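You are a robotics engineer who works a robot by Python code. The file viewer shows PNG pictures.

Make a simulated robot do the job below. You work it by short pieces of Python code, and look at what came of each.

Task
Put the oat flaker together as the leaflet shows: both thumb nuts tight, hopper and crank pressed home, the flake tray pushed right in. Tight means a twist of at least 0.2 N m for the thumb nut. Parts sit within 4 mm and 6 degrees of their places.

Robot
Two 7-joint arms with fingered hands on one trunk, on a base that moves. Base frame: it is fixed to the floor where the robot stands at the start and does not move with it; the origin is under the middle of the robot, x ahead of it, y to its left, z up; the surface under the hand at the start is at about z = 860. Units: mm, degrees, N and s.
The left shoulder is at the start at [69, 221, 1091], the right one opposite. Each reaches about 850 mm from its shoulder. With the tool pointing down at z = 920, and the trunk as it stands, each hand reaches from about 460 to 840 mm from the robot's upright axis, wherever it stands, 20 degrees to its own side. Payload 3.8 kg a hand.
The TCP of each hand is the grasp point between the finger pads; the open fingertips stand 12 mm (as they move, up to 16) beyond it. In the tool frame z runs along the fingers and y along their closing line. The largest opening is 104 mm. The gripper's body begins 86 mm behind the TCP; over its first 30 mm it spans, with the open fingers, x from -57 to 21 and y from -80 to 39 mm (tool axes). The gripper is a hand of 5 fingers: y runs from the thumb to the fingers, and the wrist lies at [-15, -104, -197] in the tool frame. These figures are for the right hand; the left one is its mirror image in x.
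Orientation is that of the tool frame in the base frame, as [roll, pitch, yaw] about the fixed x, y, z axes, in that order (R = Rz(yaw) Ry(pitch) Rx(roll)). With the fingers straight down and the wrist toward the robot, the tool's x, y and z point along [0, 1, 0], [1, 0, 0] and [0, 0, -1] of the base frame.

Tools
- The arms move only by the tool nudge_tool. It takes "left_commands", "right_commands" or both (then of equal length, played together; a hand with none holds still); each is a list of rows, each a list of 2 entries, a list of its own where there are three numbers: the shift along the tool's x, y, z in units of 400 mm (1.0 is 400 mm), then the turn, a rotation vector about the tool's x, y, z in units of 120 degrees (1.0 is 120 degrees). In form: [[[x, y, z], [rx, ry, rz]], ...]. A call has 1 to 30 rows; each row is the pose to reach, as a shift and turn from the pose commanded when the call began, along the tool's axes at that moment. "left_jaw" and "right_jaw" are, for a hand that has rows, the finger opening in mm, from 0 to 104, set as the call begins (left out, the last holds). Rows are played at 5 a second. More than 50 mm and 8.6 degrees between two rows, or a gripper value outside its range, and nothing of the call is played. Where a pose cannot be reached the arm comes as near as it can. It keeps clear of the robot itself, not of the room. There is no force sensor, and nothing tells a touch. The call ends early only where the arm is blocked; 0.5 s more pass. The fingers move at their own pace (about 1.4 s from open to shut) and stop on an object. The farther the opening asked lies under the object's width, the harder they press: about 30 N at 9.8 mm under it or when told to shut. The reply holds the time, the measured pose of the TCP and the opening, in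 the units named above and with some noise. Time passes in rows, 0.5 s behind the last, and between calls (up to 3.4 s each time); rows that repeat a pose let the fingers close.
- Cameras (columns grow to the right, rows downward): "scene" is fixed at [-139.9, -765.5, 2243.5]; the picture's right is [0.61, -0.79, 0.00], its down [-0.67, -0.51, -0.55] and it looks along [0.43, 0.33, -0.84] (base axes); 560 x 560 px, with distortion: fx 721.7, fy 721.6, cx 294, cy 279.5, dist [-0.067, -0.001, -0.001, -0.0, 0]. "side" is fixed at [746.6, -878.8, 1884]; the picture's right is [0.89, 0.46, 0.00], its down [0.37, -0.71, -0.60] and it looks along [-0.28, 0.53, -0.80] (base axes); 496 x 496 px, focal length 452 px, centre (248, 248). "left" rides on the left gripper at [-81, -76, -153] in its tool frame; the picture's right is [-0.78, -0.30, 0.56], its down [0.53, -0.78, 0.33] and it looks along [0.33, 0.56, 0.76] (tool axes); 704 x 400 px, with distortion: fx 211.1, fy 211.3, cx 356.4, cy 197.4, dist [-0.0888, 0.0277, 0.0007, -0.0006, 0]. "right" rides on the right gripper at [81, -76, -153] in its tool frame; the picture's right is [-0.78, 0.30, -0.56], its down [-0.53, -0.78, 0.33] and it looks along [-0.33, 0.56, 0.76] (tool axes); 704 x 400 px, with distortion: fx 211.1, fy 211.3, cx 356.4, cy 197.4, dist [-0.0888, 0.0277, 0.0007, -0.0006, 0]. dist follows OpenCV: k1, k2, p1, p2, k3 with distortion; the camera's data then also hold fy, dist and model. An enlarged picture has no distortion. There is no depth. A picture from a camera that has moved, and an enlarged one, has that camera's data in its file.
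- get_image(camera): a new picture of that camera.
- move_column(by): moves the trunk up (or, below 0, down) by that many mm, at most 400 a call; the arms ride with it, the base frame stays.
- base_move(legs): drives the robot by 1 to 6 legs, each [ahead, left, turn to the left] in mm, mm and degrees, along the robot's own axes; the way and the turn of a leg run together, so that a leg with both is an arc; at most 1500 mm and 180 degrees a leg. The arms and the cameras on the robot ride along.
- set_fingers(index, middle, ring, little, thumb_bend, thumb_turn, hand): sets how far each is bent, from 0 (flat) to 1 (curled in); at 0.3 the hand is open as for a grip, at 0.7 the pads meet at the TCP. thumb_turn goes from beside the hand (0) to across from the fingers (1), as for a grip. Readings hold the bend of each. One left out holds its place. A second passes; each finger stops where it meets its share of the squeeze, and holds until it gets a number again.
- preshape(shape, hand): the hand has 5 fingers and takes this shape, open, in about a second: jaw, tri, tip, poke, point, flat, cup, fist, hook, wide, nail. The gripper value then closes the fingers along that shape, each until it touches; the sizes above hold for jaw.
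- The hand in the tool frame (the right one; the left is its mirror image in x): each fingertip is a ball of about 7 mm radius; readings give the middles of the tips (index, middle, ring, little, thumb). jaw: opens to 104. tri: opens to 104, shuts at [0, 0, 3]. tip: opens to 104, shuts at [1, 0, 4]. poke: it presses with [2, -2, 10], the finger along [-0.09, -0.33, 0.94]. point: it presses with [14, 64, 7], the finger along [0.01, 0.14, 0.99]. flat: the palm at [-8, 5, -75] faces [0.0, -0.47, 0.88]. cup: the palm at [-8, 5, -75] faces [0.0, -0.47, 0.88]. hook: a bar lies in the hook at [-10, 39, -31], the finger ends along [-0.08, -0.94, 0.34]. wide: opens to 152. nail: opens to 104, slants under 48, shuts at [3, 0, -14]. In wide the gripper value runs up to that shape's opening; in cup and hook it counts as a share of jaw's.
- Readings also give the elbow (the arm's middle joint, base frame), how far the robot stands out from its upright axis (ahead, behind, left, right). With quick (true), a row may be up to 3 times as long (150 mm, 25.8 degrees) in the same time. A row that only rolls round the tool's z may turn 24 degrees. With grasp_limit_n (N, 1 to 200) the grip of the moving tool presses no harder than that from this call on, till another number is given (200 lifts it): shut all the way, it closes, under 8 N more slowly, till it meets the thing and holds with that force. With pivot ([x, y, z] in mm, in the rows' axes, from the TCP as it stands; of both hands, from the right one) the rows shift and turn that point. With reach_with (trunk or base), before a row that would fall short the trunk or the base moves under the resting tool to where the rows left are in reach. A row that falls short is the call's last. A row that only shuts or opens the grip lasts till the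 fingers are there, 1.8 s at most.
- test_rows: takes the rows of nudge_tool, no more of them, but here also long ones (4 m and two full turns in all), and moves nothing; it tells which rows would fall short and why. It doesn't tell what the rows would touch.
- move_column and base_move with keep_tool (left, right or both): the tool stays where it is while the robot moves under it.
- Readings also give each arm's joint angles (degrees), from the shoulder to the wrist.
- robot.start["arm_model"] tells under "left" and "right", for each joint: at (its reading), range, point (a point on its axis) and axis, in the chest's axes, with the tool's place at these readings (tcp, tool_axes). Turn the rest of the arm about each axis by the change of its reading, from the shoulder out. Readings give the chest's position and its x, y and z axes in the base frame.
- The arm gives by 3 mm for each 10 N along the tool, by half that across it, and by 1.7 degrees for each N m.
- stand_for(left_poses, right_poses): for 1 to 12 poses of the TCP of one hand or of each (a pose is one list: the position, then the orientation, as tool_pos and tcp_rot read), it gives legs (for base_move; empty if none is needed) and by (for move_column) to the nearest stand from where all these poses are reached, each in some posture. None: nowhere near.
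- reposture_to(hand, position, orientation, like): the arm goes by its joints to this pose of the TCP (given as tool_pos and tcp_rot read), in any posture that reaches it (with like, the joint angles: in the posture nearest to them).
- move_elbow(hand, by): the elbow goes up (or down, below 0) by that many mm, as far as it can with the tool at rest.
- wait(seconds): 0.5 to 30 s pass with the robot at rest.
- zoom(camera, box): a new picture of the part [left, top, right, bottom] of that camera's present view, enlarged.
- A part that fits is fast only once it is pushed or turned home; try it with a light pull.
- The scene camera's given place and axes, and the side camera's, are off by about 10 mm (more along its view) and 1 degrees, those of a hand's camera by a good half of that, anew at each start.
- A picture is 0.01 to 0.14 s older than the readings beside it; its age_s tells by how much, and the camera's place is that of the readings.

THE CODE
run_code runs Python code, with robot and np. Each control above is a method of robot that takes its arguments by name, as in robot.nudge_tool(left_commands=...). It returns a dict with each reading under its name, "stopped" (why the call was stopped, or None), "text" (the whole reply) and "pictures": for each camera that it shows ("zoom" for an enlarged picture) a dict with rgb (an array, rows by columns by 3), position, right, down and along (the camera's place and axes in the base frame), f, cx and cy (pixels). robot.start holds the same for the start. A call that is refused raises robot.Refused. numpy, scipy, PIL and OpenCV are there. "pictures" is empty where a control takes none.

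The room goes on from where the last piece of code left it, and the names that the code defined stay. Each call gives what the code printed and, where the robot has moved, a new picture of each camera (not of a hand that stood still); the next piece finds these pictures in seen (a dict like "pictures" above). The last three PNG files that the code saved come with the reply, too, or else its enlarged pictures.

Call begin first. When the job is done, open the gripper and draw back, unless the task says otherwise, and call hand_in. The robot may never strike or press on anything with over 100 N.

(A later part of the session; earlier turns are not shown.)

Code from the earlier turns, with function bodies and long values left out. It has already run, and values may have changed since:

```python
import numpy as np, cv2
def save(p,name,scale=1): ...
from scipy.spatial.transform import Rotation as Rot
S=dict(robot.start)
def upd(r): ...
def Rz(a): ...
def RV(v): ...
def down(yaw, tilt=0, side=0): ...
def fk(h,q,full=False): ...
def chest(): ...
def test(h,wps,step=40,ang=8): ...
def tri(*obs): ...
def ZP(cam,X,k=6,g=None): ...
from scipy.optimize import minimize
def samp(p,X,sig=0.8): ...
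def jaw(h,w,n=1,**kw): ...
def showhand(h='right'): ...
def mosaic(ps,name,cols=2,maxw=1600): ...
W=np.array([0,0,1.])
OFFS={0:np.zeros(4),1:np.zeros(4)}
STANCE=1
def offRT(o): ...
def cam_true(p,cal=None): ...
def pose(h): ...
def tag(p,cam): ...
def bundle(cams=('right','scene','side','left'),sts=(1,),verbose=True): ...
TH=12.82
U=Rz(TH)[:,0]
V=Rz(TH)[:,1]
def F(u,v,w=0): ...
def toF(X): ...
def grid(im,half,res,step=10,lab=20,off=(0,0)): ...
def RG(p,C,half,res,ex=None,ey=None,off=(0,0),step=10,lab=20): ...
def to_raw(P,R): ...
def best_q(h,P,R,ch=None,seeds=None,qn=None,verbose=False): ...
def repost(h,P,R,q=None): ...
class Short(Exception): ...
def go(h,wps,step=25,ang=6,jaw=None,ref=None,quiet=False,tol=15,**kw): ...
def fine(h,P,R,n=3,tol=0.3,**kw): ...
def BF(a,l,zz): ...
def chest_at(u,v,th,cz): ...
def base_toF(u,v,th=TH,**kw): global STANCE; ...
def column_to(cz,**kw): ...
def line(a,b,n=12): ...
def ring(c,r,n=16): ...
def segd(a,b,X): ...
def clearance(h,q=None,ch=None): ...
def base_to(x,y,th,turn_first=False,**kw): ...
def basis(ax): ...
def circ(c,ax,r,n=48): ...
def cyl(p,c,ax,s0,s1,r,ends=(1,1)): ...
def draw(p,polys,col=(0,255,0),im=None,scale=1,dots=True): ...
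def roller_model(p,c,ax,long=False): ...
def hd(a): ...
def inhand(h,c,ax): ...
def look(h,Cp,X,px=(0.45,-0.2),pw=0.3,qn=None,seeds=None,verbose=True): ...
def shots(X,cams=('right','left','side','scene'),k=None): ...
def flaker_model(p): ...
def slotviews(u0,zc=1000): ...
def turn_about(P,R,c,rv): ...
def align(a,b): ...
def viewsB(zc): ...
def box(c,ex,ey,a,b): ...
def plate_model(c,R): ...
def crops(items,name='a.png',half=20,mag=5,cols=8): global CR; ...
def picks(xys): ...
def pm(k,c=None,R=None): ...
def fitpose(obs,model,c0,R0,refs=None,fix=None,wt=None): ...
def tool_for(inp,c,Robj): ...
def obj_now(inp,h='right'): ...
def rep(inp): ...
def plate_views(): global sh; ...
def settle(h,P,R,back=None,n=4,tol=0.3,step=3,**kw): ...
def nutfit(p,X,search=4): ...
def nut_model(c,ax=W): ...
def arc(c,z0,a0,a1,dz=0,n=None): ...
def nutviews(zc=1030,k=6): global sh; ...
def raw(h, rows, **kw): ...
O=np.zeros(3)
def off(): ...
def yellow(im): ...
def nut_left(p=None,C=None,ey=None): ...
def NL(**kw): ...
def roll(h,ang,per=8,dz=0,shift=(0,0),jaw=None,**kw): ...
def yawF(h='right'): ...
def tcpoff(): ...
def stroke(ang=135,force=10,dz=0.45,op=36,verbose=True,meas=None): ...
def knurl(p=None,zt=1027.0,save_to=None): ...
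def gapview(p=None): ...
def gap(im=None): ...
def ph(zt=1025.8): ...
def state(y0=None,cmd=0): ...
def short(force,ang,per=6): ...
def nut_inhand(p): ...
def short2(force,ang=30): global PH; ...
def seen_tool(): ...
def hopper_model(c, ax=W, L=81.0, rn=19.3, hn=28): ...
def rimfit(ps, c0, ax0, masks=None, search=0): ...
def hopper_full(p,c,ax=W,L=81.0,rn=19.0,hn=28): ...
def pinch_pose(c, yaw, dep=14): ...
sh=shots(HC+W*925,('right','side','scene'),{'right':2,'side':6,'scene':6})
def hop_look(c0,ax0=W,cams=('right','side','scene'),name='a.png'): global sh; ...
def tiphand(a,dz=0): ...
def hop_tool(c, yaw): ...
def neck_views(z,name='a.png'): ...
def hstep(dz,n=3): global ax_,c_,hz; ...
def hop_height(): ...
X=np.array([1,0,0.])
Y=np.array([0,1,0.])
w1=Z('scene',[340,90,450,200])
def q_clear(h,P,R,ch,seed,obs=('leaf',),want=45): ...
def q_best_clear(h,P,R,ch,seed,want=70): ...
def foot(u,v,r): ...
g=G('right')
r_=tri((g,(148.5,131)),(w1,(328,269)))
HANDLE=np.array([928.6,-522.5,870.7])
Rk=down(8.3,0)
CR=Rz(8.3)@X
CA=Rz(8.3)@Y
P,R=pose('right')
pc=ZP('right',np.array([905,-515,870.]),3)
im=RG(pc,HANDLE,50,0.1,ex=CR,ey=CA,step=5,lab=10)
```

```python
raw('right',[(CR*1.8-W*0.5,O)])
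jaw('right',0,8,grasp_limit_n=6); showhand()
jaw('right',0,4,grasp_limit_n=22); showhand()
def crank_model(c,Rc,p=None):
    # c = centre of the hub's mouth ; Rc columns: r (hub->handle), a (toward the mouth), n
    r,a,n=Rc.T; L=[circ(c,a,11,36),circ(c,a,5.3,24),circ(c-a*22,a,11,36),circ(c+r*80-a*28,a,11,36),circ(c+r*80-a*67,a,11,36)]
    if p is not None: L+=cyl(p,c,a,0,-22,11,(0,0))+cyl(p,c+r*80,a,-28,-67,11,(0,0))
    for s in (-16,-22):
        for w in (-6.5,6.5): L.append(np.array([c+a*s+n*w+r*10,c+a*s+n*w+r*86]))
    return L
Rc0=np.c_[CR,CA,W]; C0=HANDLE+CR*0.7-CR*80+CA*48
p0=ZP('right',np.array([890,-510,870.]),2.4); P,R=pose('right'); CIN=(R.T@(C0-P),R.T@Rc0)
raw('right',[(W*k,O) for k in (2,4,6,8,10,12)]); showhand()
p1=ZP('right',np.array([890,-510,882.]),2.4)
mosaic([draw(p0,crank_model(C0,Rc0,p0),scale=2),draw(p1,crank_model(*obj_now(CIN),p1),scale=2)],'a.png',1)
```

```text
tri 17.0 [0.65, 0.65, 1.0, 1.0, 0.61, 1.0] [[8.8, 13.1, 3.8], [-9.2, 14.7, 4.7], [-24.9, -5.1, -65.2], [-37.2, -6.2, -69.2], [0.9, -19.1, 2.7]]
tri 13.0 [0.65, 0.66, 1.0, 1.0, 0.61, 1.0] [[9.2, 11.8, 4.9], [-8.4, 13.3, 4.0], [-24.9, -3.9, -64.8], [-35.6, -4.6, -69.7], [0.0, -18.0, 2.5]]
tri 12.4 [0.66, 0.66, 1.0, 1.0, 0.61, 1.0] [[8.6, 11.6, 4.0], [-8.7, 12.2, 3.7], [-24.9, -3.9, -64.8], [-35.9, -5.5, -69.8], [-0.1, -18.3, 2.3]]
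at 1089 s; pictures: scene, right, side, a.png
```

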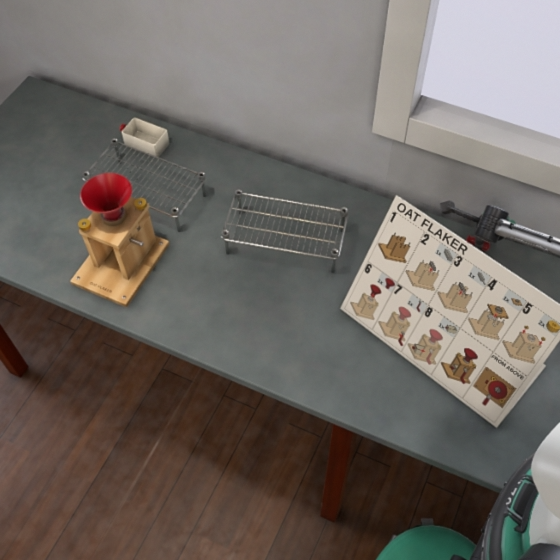

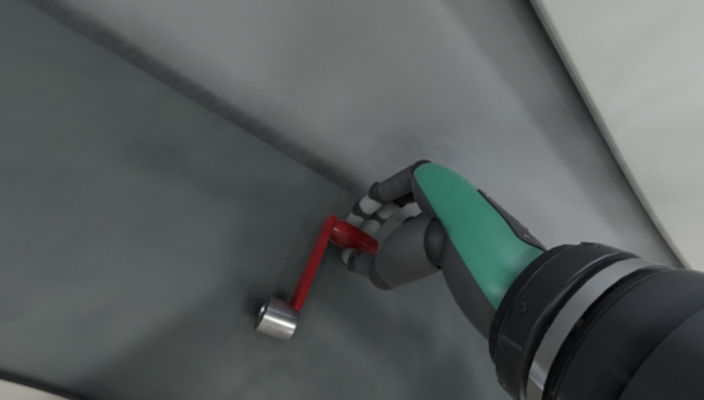

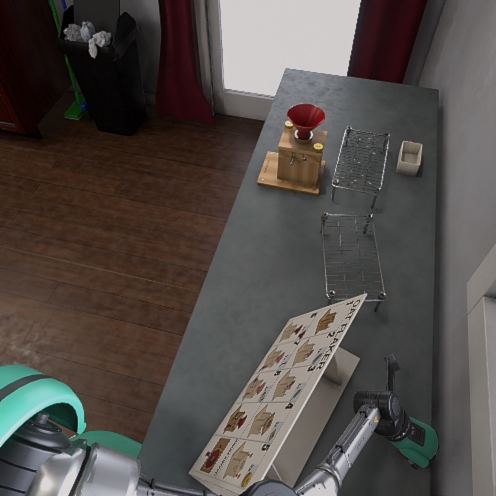

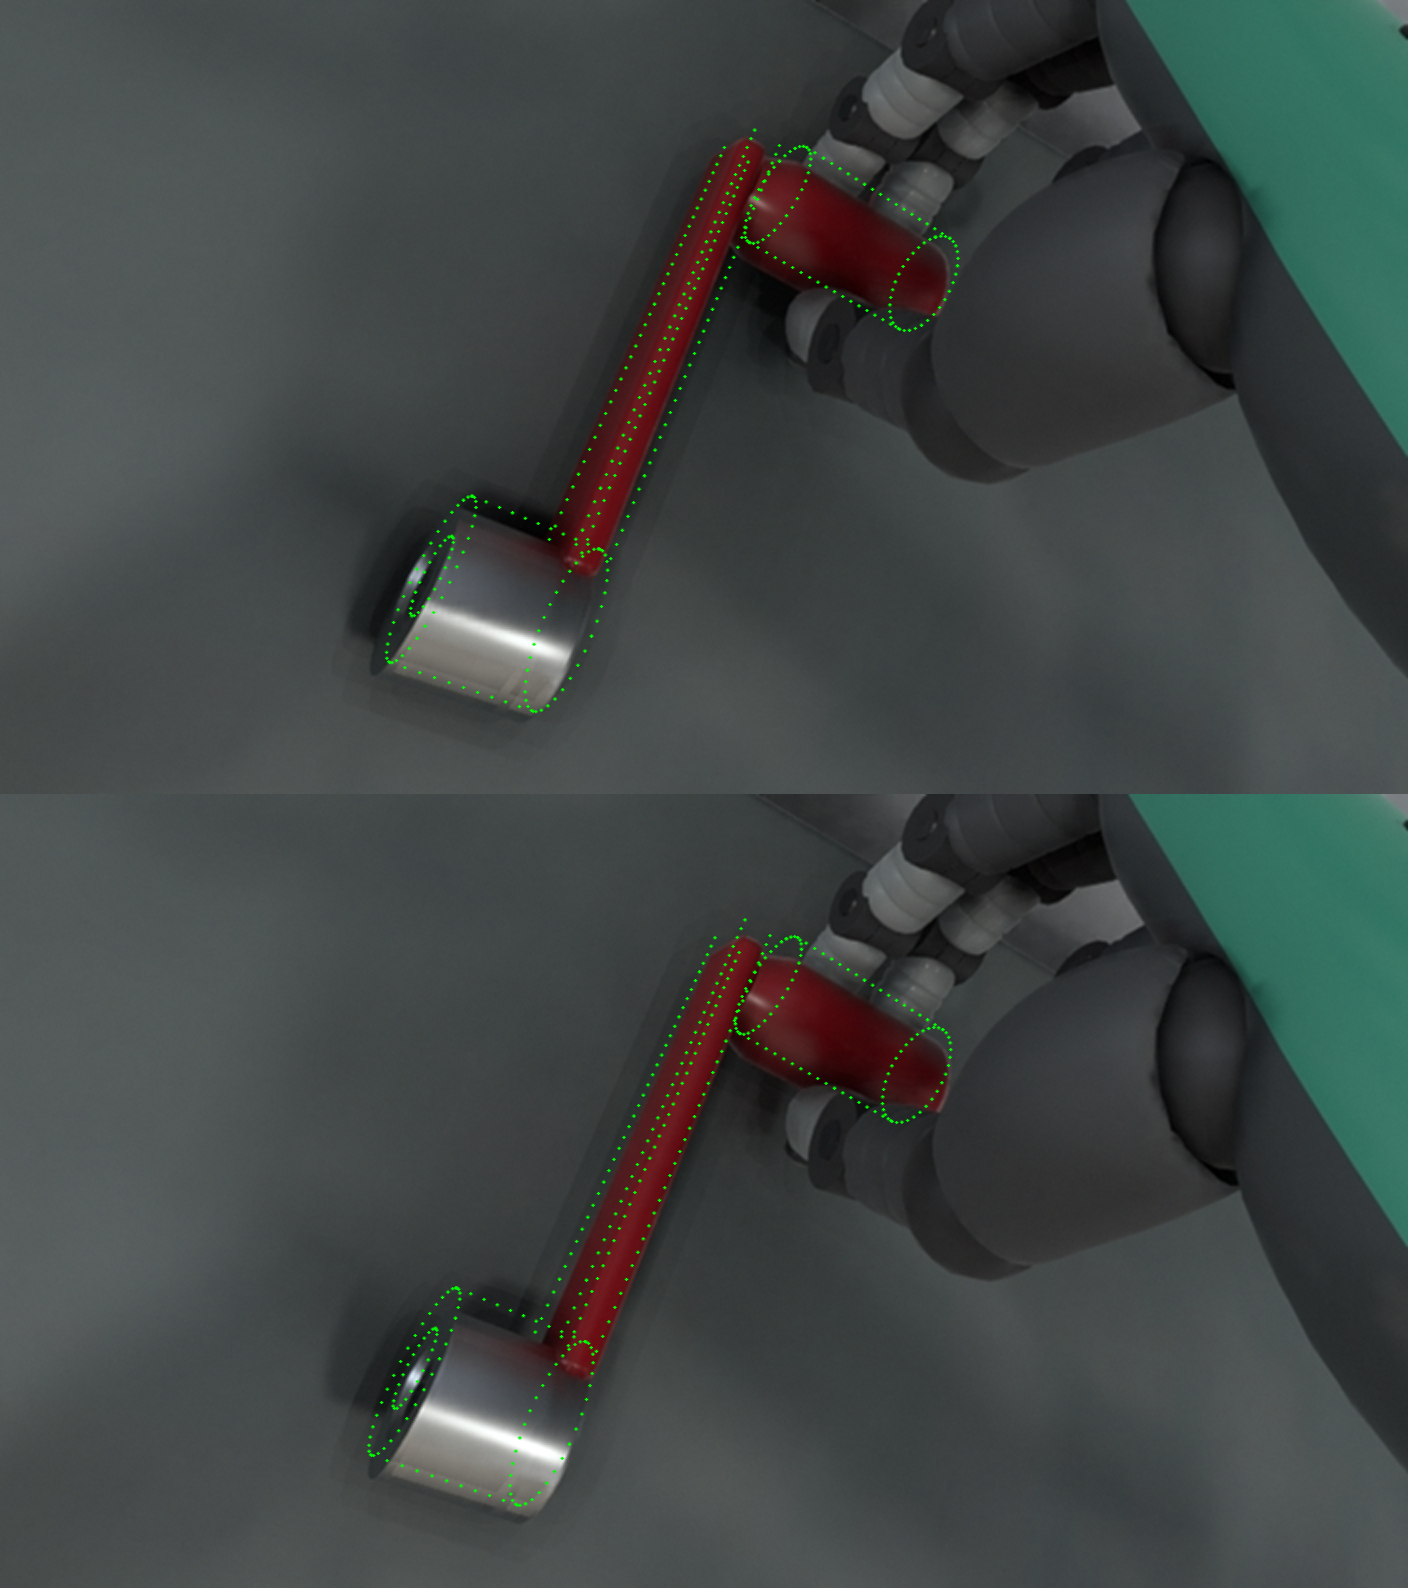

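```python
for z,b in ((50,3),(100,12),(160,18),(250,18),(350,18)):
    go('right',(HANDLE-CR*b+W*z,Rk),step=14,quiet=True)
    cl=clearance('right'); print(z,np.round(S['right_joint angles']),cl)
    if cl.get('leaf',(200,))[0]<28: raise Exception('close')
Pq,Rq=BF(430,-480,1235),down(TH+82-55,0)
print(test('right',[(Pq,Rq)]),toF(Pq))
go('right',(Pq,Rq),step=18,ang=4); showhand()
p1=ZP('right',obj_now(CIN)[0]*0.5+pose('right')[0]*0.5,2.4)
save(draw(p1,crank_model(*obj_now(CIN),p1),scale=2),'a.png')
```

```text
50 [ 14.  70. -36.  66.  37. -59.  94.] {'leaf': (49, 'wrist'), 'wall': (82, 'flange')}
100 [ 10.  78. -33.  76.  42. -63.  97.] {'leaf': (45, 'wrist'), 'wall': (92, 'flange')}
160 [ 10.  88. -31.  84.  50. -67.  96.] {'leaf': (81, 'wrist'), 'wall': (96, 'flange')}
250 [ 12.  99. -30.  89.  60. -71.  94.] {'wall': (97, 'flange')}
350 [ 17. 105. -23.  90.  67. -80.  86.] {'wall': (97, 'flange')}
every row is in reach
right fingertips at the last pose, as now bent (base frame): [[715.0, -458.0, 1230.0], [726.0, -472.0, 1230.0], [724.0, -494.0, 1299.0], [729.0, -504.0, 1304.0], [696.0, -485.0, 1231.0]] [ 172.11 -651.38 1234.86]
right at [ 712.29 -473.1  1233.76] err [-0.02 -0.23 -1.1 ] [ 0.05 -0.22 -0.04] open 12.5 q [ -6. 100.   9. 113.  64. -82.  82.]
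tri 12.5 [0.66, 0.66, 1.0, 1.0, 0.61, 1.0] [[8.6, 11.6, 4.0], [-8.1, 12.0, 3.6], [-24.9, -3.9, -64.8], [-35.9, -5.5, -69.8], [-0.1, -18.3, 2.3]]
at 1099 s; pictures: scene, right, side, a.png
```

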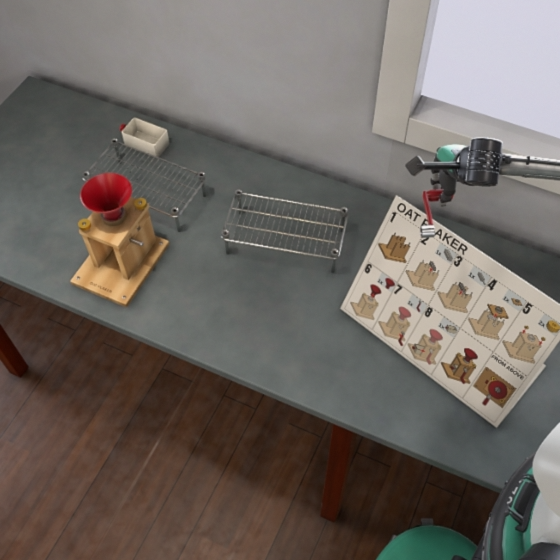

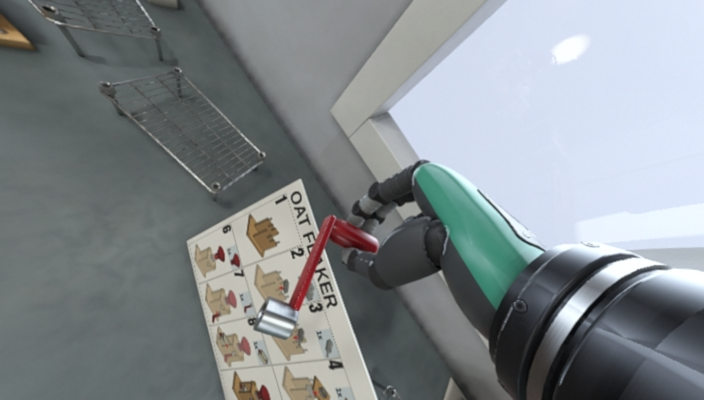

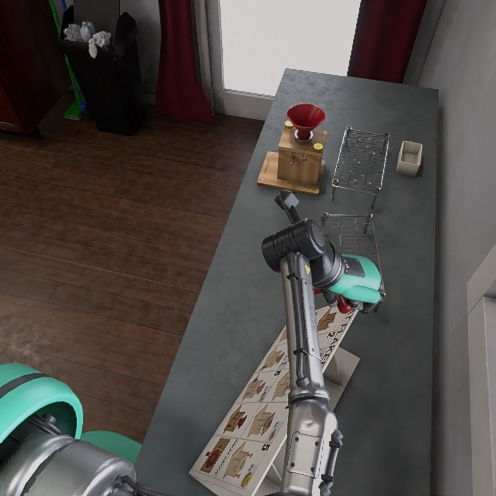

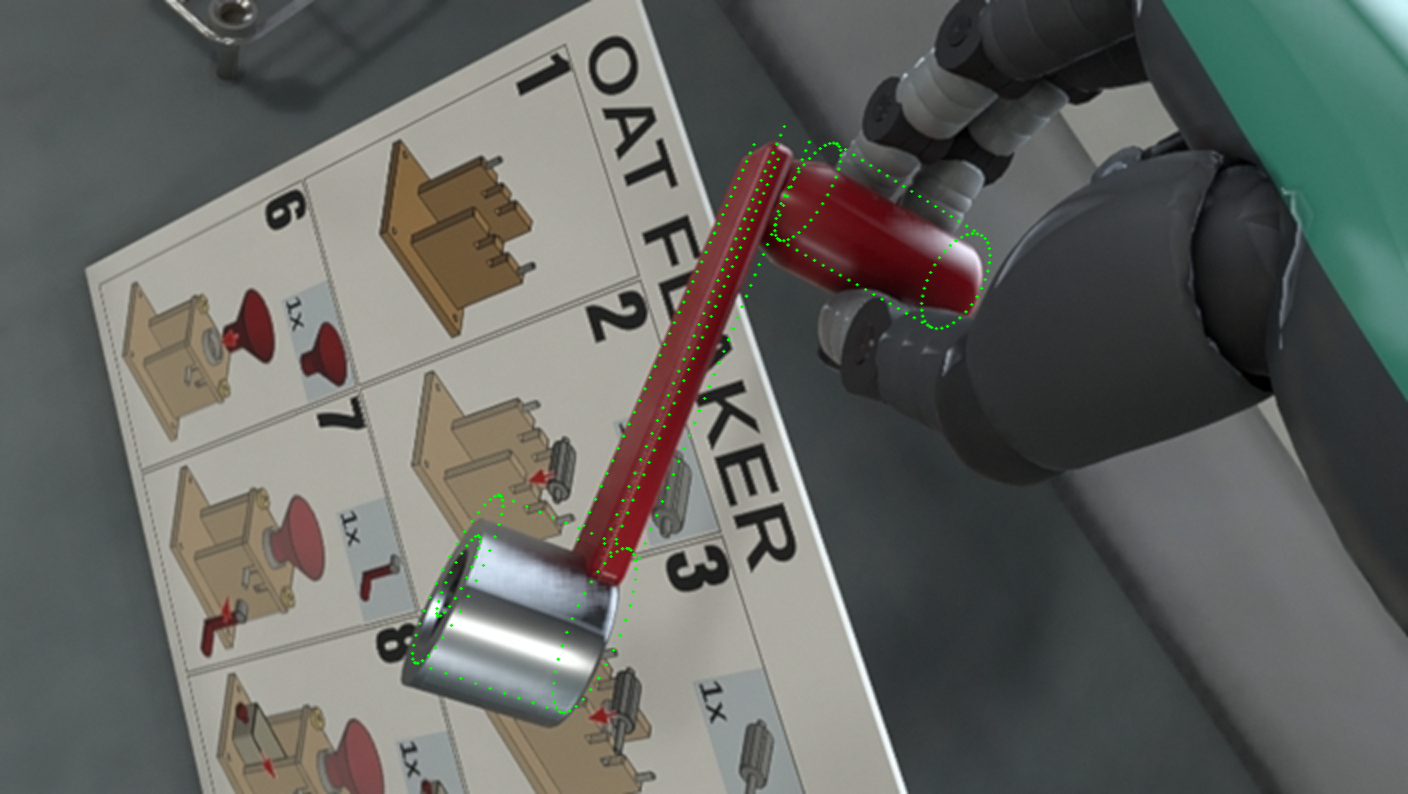

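```python
SH=F(-16.3,0,974)
CIN=(CIN[0]+np.array([0.5,-3,0]),CIN[1])
def crank_R(th):
    t=np.radians(th); r=U*np.cos(t)-W*np.sin(t); return np.c_[r,V,np.cross(r,V)]
def crank_tool(v,th): return tool_for(CIN,SH+V*v,crank_R(th))
def los(cam,X,h,q,ch):
    o=np.array({'side':(746.6,-878.8,1884),'scene':(-139.9,-765.5,2243.5)}[cam]); c,C=ch; p,r,pts,axs=fk(h,q,True); A,t=offRT(OFFS[STANCE]); w=lambda x:A@(C@x+c)+t
    T=lambda x:w(p+r@np.array(x,float))
    caps=[(w(pts[1]),w(pts[3]),50),(w(pts[4]),w(pts[5]),32),(w(pts[5]),T((-15,-60,-135)),40),(T((-15,-60,-115)),T((-15,10,-75)),42)]
    Xs=np.array([X+(o-X)*s for s in np.linspace(0,0.7,120)])
    return round(min(segd(a,b,Xs)-rad for a,b,rad in caps))
Ppress,Rpress=SH-V*92,down(TH+90,50)
for (u,v,th) in [(-430,100,10),(-430,0,25),(-430,-100,45),(-430,-200,60),(-400,-220,70),(-430,30,45)]:
  for cz in (1375,1290):
    ch=chest_at(u,v,TH+th,cz); out=[]
    for t in (30,60):
        cc,q,e,el=best_q('right',*crank_tool(-70,t),ch,seeds=[[30,70,-20,70,60,-80,30]])
        cl=clearance('right',q,ch); out.append((np.round(q).astype(int).tolist(),round(e),cl.get('hopper'),los('side',SH-V*76,'right',q,ch),los('scene',SH-V*76,'right',q,ch)))
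    cc,q,e,el=best_q('right',Ppress,Rpress,ch)
    print((u,v,th,cz),*out,'press',np.round(q).astype(int).tolist(),round(e))
```

```text
(-430, 100, 10, 1375) ([27, 44, -38, 82, 48, -81, 30], 0, (3, 'cam'), 31, 25) ([48, 26, -55, 35, 63, -93, 13], 0, (61, 'cam'), 29, -29) press [12, 51, -35, 62, -29, 83, 61] 0
(-430, 100, 10, 1290) ([33, 52, -34, 97, 55, -91, 36], 0, (3, 'cam'), 17, 48) ([64, 46, -79, 66, 88, -94, 28], 0, (61, 'cam'), -6, -10) press [1, 64, -21, 85, -23, 75, 69] 0
(-430, 0, 25, 1375) ([16, 52, -32, 95, 48, -81, 49], 0, (3, 'cam'), 13, 7) ([35, 42, -51, 61, 72, -91, 34], 0, (61, 'cam'), -15, -26) press [-13, 62, -26, 84, -11, 62, 50] 0
(-430, 0, 25, 1290) ([18, 60, -24, 109, 56, -90, 53], 0, (3, 'cam'), -8, 34) ([48, 58, -62, 82, 86, -93, 45], 0, (61, 'cam'), -16, 4) press [-37, 64, 8, 104, -17, 58, 62] 0
(-430, -100, 45, 1375) ([-4, 64, -20, 106, 52, -75, 70], 0, (3, 'cam'), -16, -39) ([12, 53, -29, 77, 74, -88, 49], 0, (61, 'cam'), -11, -40) press [-41, 72, -17, 98, 25, 52, 20] 0
(-430, -100, 45, 1290) ([-15, 65, 6, 120, 57, -89, 69], 0, (3, 'cam'), -28, -2) ([10, 67, -24, 95, 86, -91, 57], 0, (61, 'cam'), 21, -8) press [-44, 23, 32, 117, -51, 61, 83] 0
(-430, -200, 60, 1375) ([-14, 69, -13, 108, 55, -73, 84], 0, (3, 'cam'), -14, -29) ([2, 59, -23, 81, 81, -81, 59], 0, (61, 'cam'), 2, -29) press [-48, 27, 18, 104, -33, 44, 58] 0
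(-430, -200, 60, 1290) ([-28, 64, 18, 121, 57, -88, 81], 0, (3, 'cam'), -1, -2) ([-11, 71, -6, 99, 90, -84, 66], 0, (61, 'cam'), 22, -2) press [-45, 8, 35, 123, -59, 54, 86] 0
(-400, -220, 70, 1375) ([-7, 95, -41, 117, 62, -50, 108], 0, (3, 'cam'), 31, -4) ([-22, 73, -16, 93, 95, -64, 66], 0, (61, 'cam'), -23, -4) press [-54, 8, 27, 110, -43, 47, 60] 0
(-400, -220, 70, 1290) ([18, 113, -55, 131, 74, -49, 105], 0, (3, 'cam'), 31, -18) ([5, 102, -48, 109, 118, -50, 63], 0, (61, 'cam'), 24, -18) press [-27, 106, -60, 128, -99, -82, 157] 0
(-430, 30, 45, 1375) ([-2, 100, -48, 110, 72, -39, 72], 0, (3, 'cam'), 31, 38) ([-11, 70, -21, 82, 88, -77, 38], 0, (61, 'cam'), 5, -8) press [-31, 89, -52, 89, 43, 80, 8] 0
(-430, 30, 45, 1290) ([20, 116, -60, 123, 84, -40, 65], 0, (3, 'cam'), 31, 11) ([2, 98, -42, 99, 113, -65, 38], 0, (61, 'cam'), 42, 2) press [-43, 13, 52, 106, -51, 87, 84] 0
at 1099 s; pictures: none, as the robot has not moved
```

```python
base_toF(-640,-1010,TH+82)
base_toF(-640,-1010,TH+30)
base_toF(-640,60,TH+30)
base_toF(-435,60,TH+30)
showhand()
zs=ZP('side',F(90,-140,941),5); zc=ZP('scene',F(90,-140,941),5)
mosaic([RG(zs,F(120,-140,941),100,0.25,off=(120,-140)),RG(zc,F(120,-140,941),100,0.25,off=(120,-140))],'a.png',2)
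```

```text
base [    4.4 -1004.9    94.7] [470.0, 377.0, 565.0, 580.0] R [444.9, -535.1, 1232.8] L [-326.2, -688.3, 1340.0]
base [    0.8 -1004.     43.7] [470.0, 368.0, 567.0, 577.0] R [638.6, -1053.3, 1233.2] L [35.8, -549.3, 1339.6]
base [-243.3   40.7   42.8] [470.0, 366.0, 567.0, 577.0] R [397.9, -17.8, 1234.0] L [-197.0, 493.4, 1339.4]
base [-35.8  81.8  42.9] [472.0, 391.0, 567.0, 578.0] R [603.0, 25.6, 1232.3] L [9.2, 538.4, 1339.6]
tri 12.2 [0.66, 0.65, 1.0, 1.0, 0.62, 1.0] [[9.6, 11.8, 3.4], [-8.6, 12.9, 3.7], [-24.9, -3.9, -64.8], [-35.9, -5.5, -69.8], [-2.2, -18.2, 1.8]]
at 1114 s; pictures: scene, right, left, side, a.png
```

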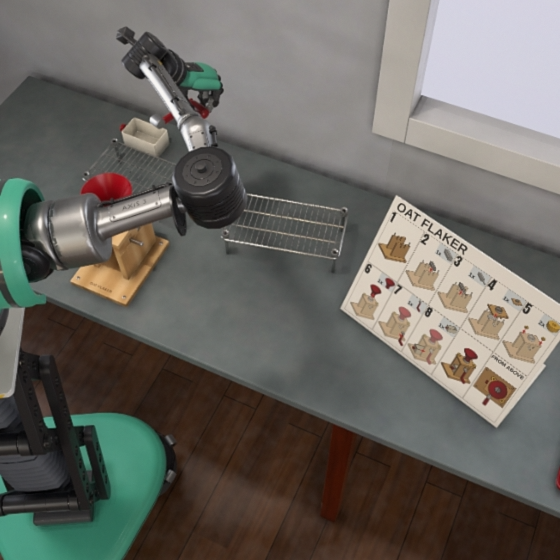

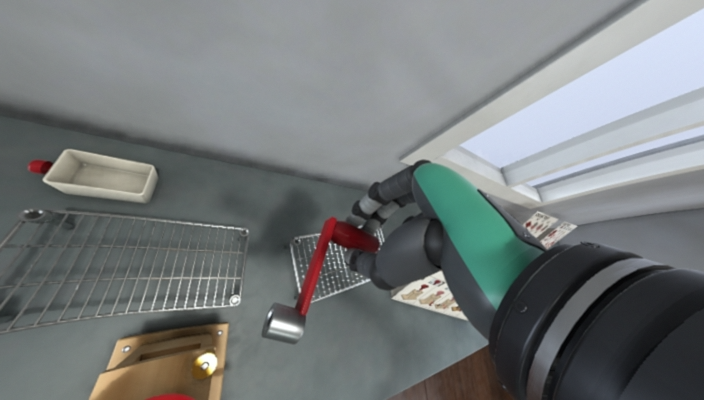

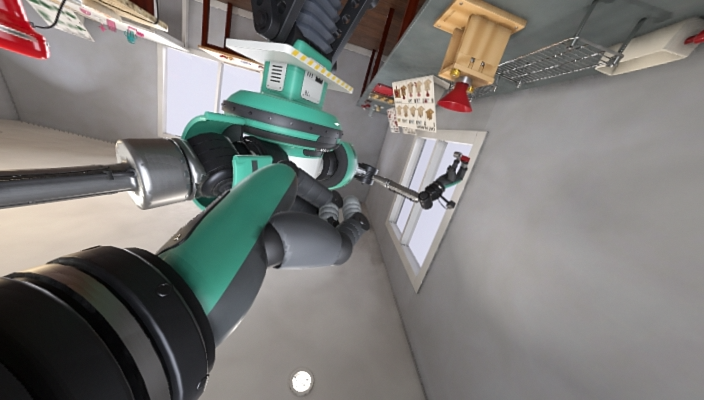

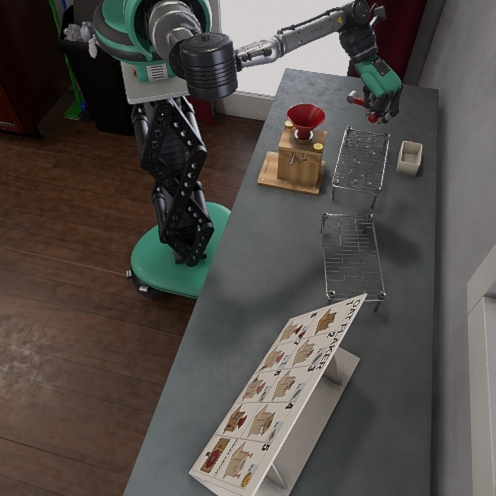

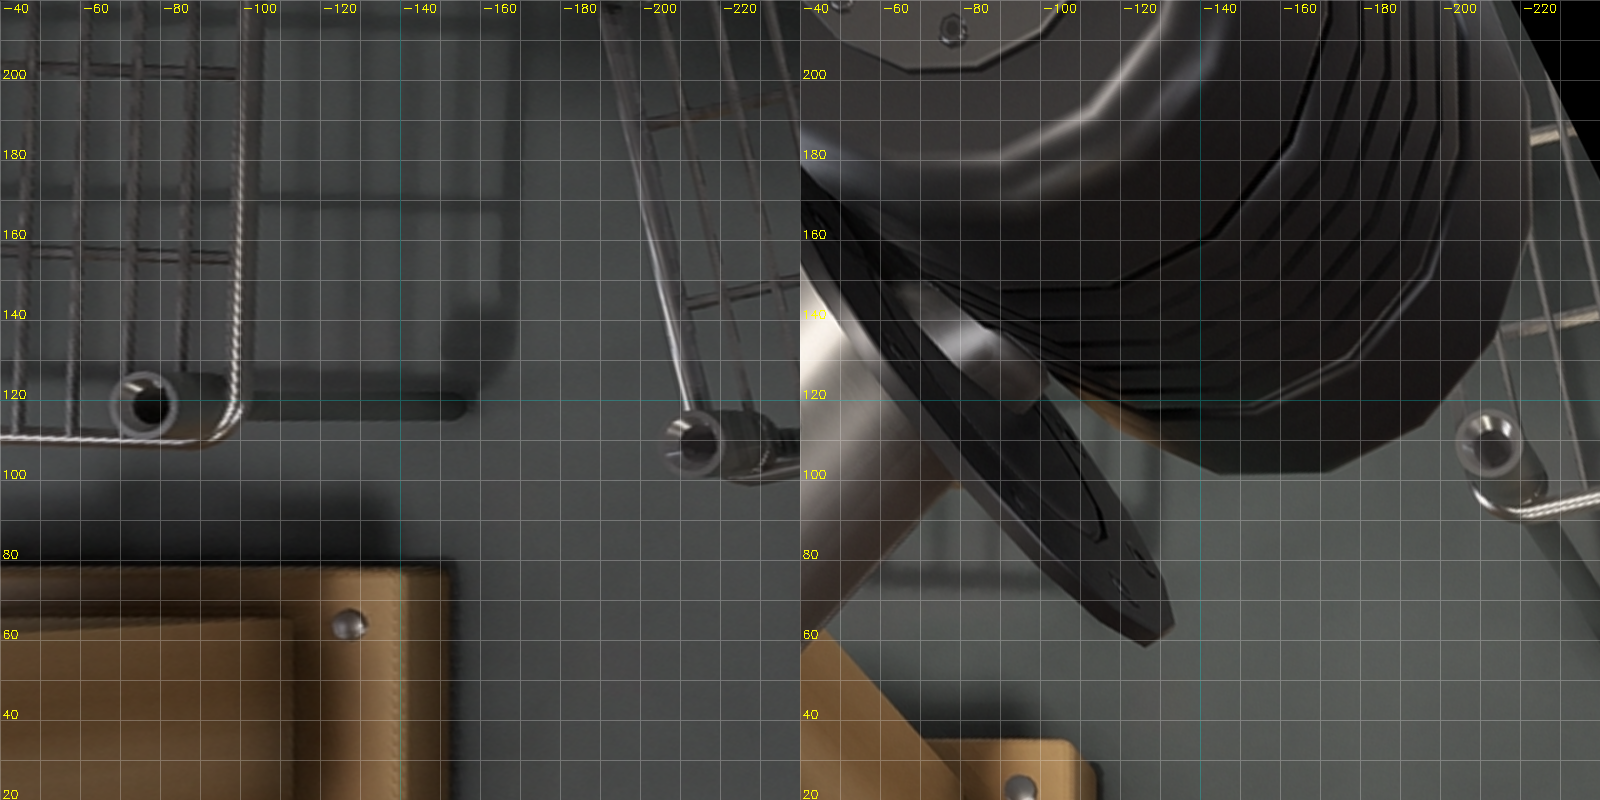

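```python
THC=47
P1,R1=crank_tool(-90,THC)
mid=(F(90,-190,1150),down(TH-10,-20))
print(test('right',[mid,(P1+W*130,R1)]))
go('right',[mid,(P1+W*130,R1)],step=18,ang=4)
print(clearance('right'),np.round(toF(np.array(S['right_elbow']))))
def crank_views(cams=('right','side','scene','left'),name='a.png',pose_=None):
    global sh
    c,Rc=pose_ or obj_now(CIN); Xc=c+Rc[:,0]*30-Rc[:,1]*20
    sh=shots(Xc,cams,{'right':2.4,'left':6,'side':6,'scene':6})
    mosaic([draw(p,crank_model(c,Rc,p)) for p in sh.values() if p is not None],name,2)
crank_views()
```

```text
every row is in reach
right fingertips at the last pose, as now bent (base frame): [[473.0, 5.0, 1036.0], [478.0, -13.0, 1035.0], [520.0, -20.0, 1094.0], [524.0, -30.0, 1099.0], [457.0, -10.0, 1059.0]]
right at [ 472.16   -3.9  1047.06] err [-0.06 -1.48  1.23] [0.09 0.02 0.29] open 12.0 q [   0.   66.   -2.   99.   72. -100.   39.]
{'hopper': (107, 'cam')} [-163. -342. 1257.]
at 1118 s; pictures: scene, right, side, a.png
```

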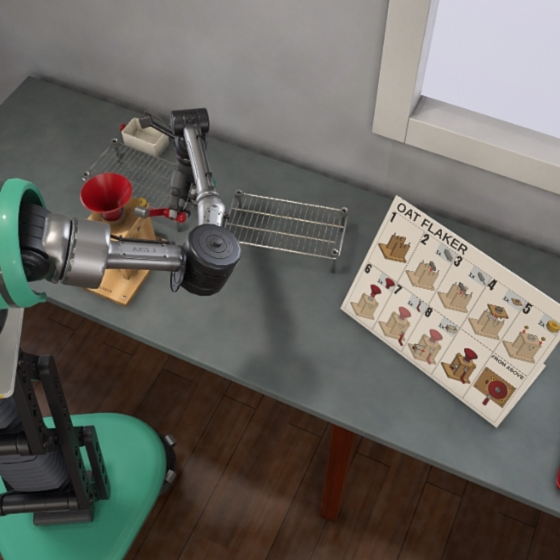

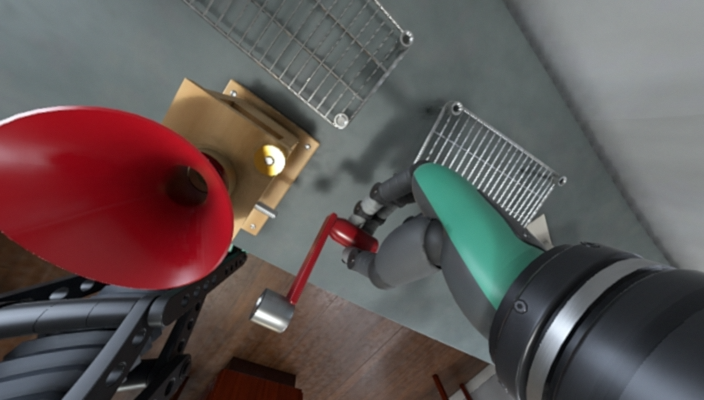

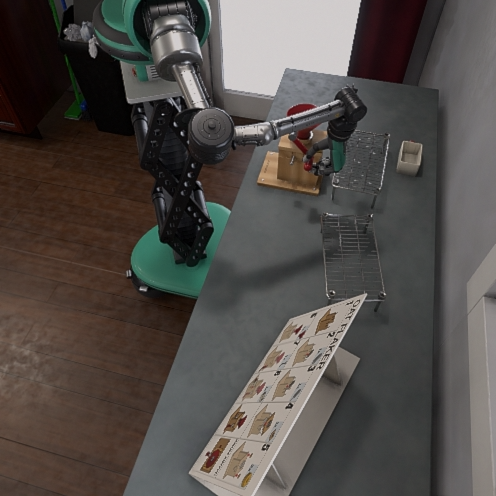

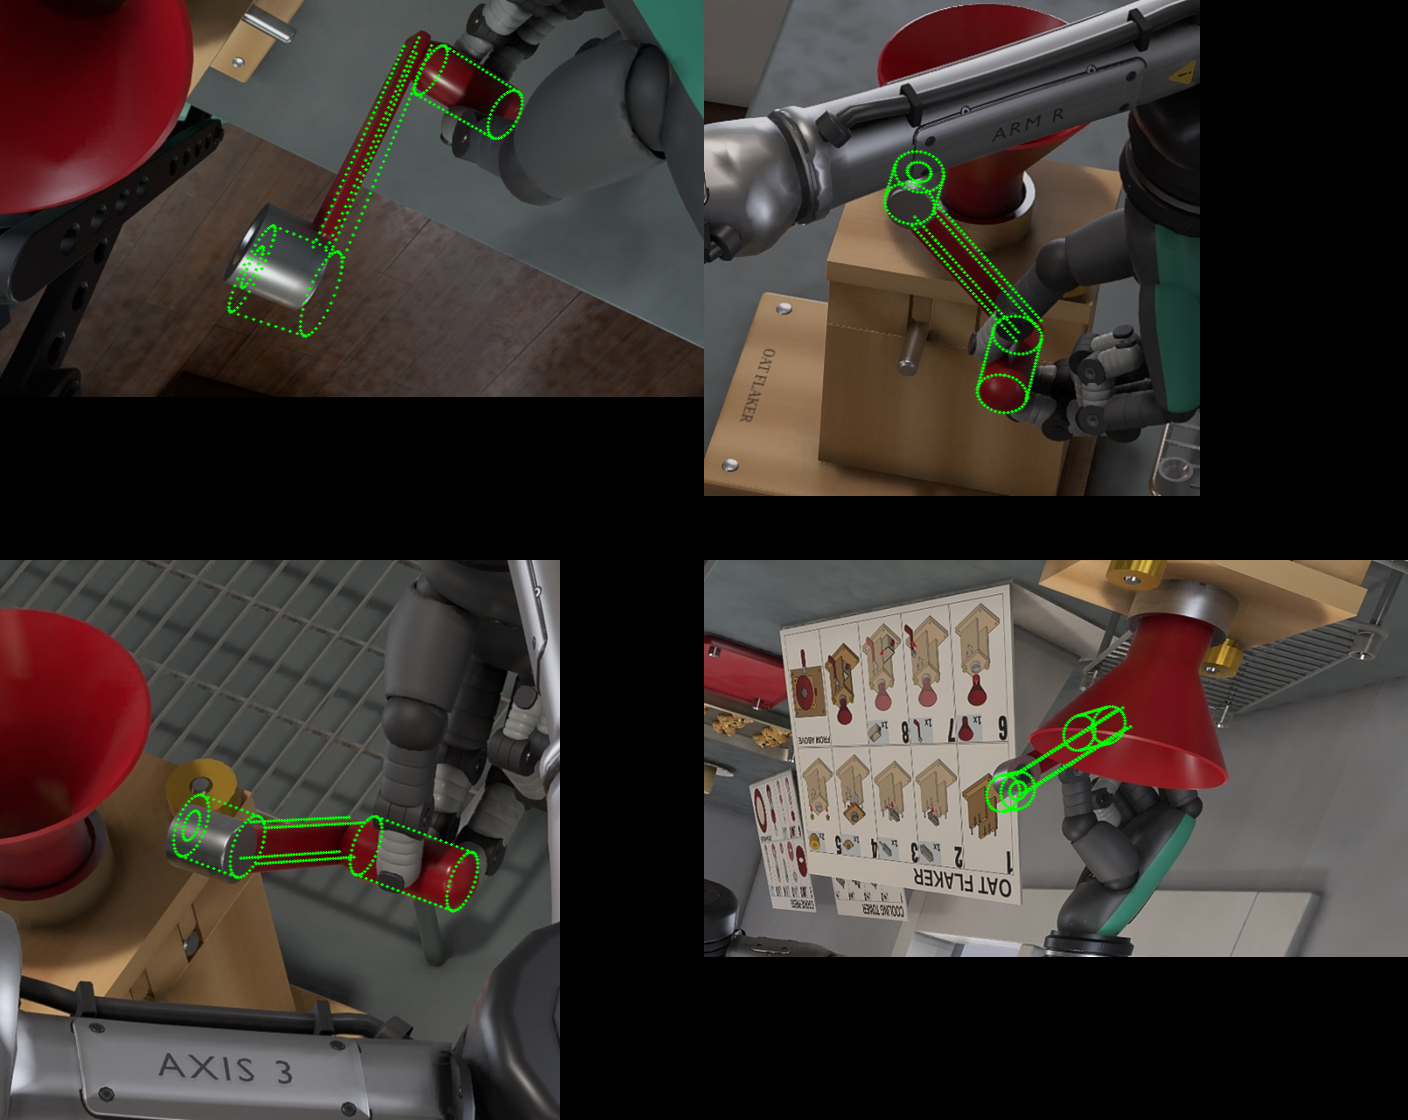

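```python
def crank_edges(c,Rc,o):
    # list of (points, outward offset directions) for silhouette edges seen from o
    r,a,n=Rc.T; P=[];N=[]
    def cylsil(c0,s0,s1,rad,k):
        w=o-c0; w=w-a*(w@a); D=np.linalg.norm(w); w/=D; m=np.cross(a,w); ca=rad/D; sa=np.sqrt(1-ca*ca)
        for sg in (1,-1):
            d=ca*w+sg*sa*m
            for s in np.linspace(s0,s1,k): P.append(c0+a*s+d*rad); N.append(d)
        return w,m
    w,m=cylsil(c,-1,-21,11,14); cylsil(c+r*80,-30,-66,11,10)
    for s,front in ((0,(o-c)@a>0),(-22,(o-c+a*22)@a<0)):
        for t in np.radians(np.arange(0,360,15)):
            d=np.cos(t)*w+np.sin(t)*m
            if front or d@w>0.1:
                if s==-22 and d@r>0.75: continue
                X0=c+a*s+d*11; v=(X0-o)/np.linalg.norm(X0-o); tg=np.cross(a,d); nn=np.cross(tg,v); P.append(X0); N.append(nn/np.linalg.norm(nn))
    # bar silhouette
    mid=c-a*19+r*45; v=mid-o; v-=r*(v@r); v/=np.linalg.norm(v); m=np.cross(r,v)
    for sg in (1,-1):
        d=sg*m; cor=a*np.sign(d@a)*(BT-1.2)+n*np.sign(d@n)*(BW-1.2)+d*1.2
        for s in np.linspace(14,64,14): P.append(c-a*19+r*s+cor); N.append(d)
    return np.array(P),np.array(N)
BT,BW=3.0,7.0
def crank_fit(ps,c0,R0_,free=('right','left'),sched=(2.5,1.2,0.5),pri=3.0):
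    ks=[k for k,p in ps.items() if p is not None]; oc={k:cam_true(ps[k])[0] for k in ks}; fr=[k for k in ks if k in free and len(ks)>1]
    def un(v):
        Rc=RV(v[3:6])@R0_; piv=c0+R0_[:,0]*40-R0_[:,1]*22; return piv+v[:3]+RV(v[3:6])@(c0-piv),Rc
    def sc(v,dd):
        c,Rc=un(v); s=0
        for k in ks:
            off=v[6+3*fr.index(k):9+3*fr.index(k)] if k in fr else 0
            P,N=crank_edges(c+off,Rc,oc[k]); g=np.linalg.norm(samp(ps[k],P+N*dd)-samp(ps[k],P-N*dd),axis=1); s+=np.sqrt(np.minimum(g,80)+1).mean()
        return -s+0.01*np.sum((v[6:]/pri)**2)
    v=np.zeros(6+3*len(fr))
    for dd in sched:
        for rep_ in range(2):
            o=minimize(sc,v,args=(dd,),method='Powell',options=dict(xtol=0.05,ftol=1e-4,maxfev=700,direc=np.eye(len(v))*dd*0.6)); v=o.x
    c,Rc=un(v); return c,Rc,{k:v[6+3*i:9+3*i] for i,k in enumerate(fr)},-o.fun
import time; t0=time.time()
c0,R0c=obj_now(CIN); R0c=RV(V*-2.5)@R0c; c0=c0+np.array([-2.5,0,-2.5])
ps={k:sh[k] for k in ('right','side','scene')}
c,Rc,offs,s=crank_fit(ps,c0,R0c); print(time.time()-t0,toF(c),Rot.from_matrix(Rz(TH).T@Rc@crank_R(THC).T@Rz(TH)).as_rotvec(degrees=True),offs,s)
def crank_draw(ps,c,Rc,offs,name='a.png'):
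    mosaic([draw(p,[x for x in crank_edges(c+offs.get(k,0),Rc,cam_true(p)[0])[0][None]],scale=1.4) for k,p in ps.items()],name,2)
crank_draw(ps,c,Rc,offs)
```

```text
31.058796405792236 [ -17.08  -88.04 1098.17] [-3.89 -1.05  0.32] {'right': array([-0.6 , -0.51, -1.07])} 17.316217525099646
mosaic scale 0.8113590263691683
at 1118 s; pictures: a.png
```

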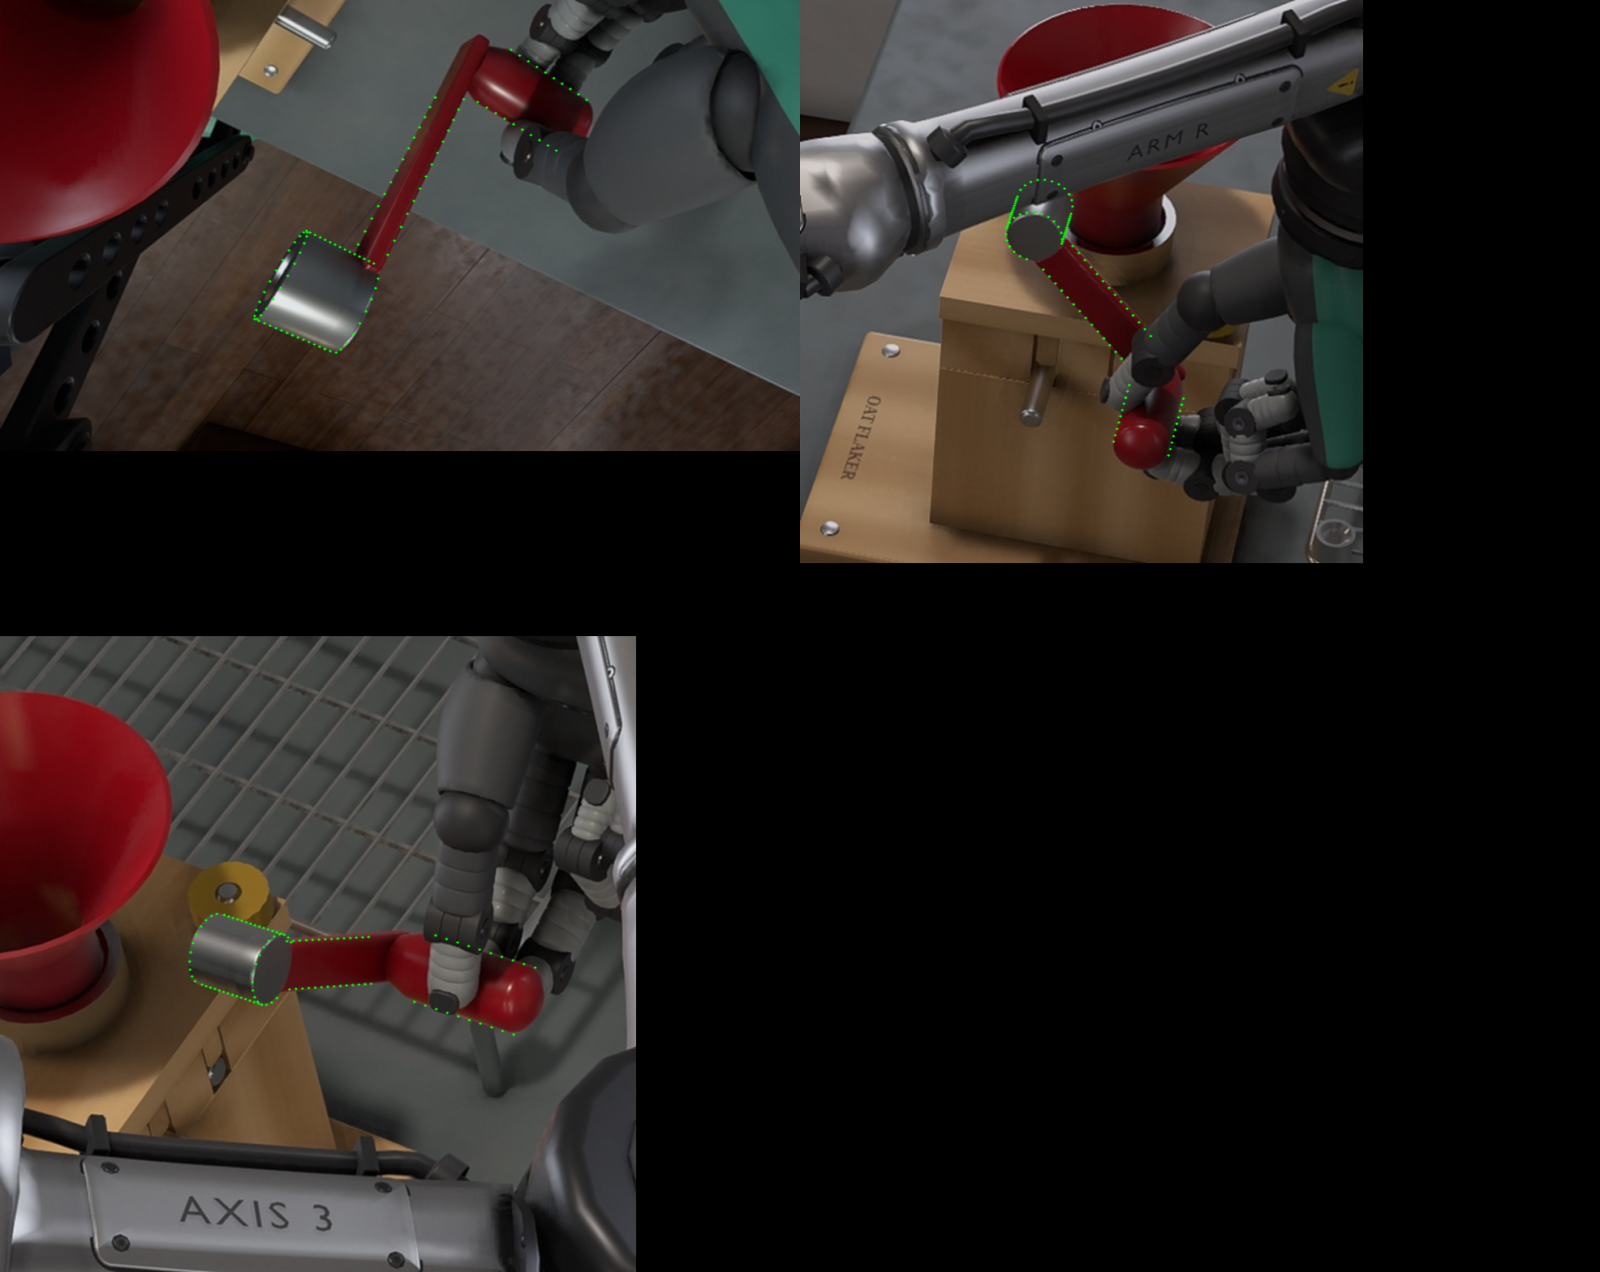

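```python
P,R=pose('right'); CIN=(R.T@(c-P),R.T@Rc); print(CIN)
P1,R1=crank_tool(-83,THC)
go('right',(P1+W*75+U*0,R1),step=12,ang=3); print(clearance('right'))
go('right',(P1+W*30,R1),step=10); print(clearance('right'))
q=S['right_joint angles']; print(los('side',SH-V*78,'right',q,chest()),los('scene',SH-V*78,'right',q,chest()))
zs=ZP('side',F(50,-120,980),4); zc=ZP('scene',F(60,-120,980),5); zl=ZP('left',F(70,-50,1040),4)
mosaic([zs,zc,zl],'a.png',2)
```

```text
(array([ 53.49, -77.14,   8.76]), array([[-0.05,  1.  ,  0.05],
       [ 1.  ,  0.06, -0.02],
       [-0.02,  0.05, -1.  ]]))
right at [471.07   1.3  991.96] err [ 1.24 -2.82 -1.38] [-0.1   0.03 -0.43] open 11.1 q [  0.  60.  -6.  93.  70. -94.  35.]
{'flaker': (118, 'cam'), 'hopper': (70, 'cam')}
right at [469.09   8.3  950.86] err [-0.75  4.19  2.52] [-0.3  -0.01  0.17] open 12.1 q [  2.  56. -10.  88.  66. -90.  32.]
{'flaker': (80, 'cam'), 'hopper': (45, 'cam'), 'rack2': (114, 'flange')}
7 -19
at 1121 s; pictures: scene, right, side, a.png
```

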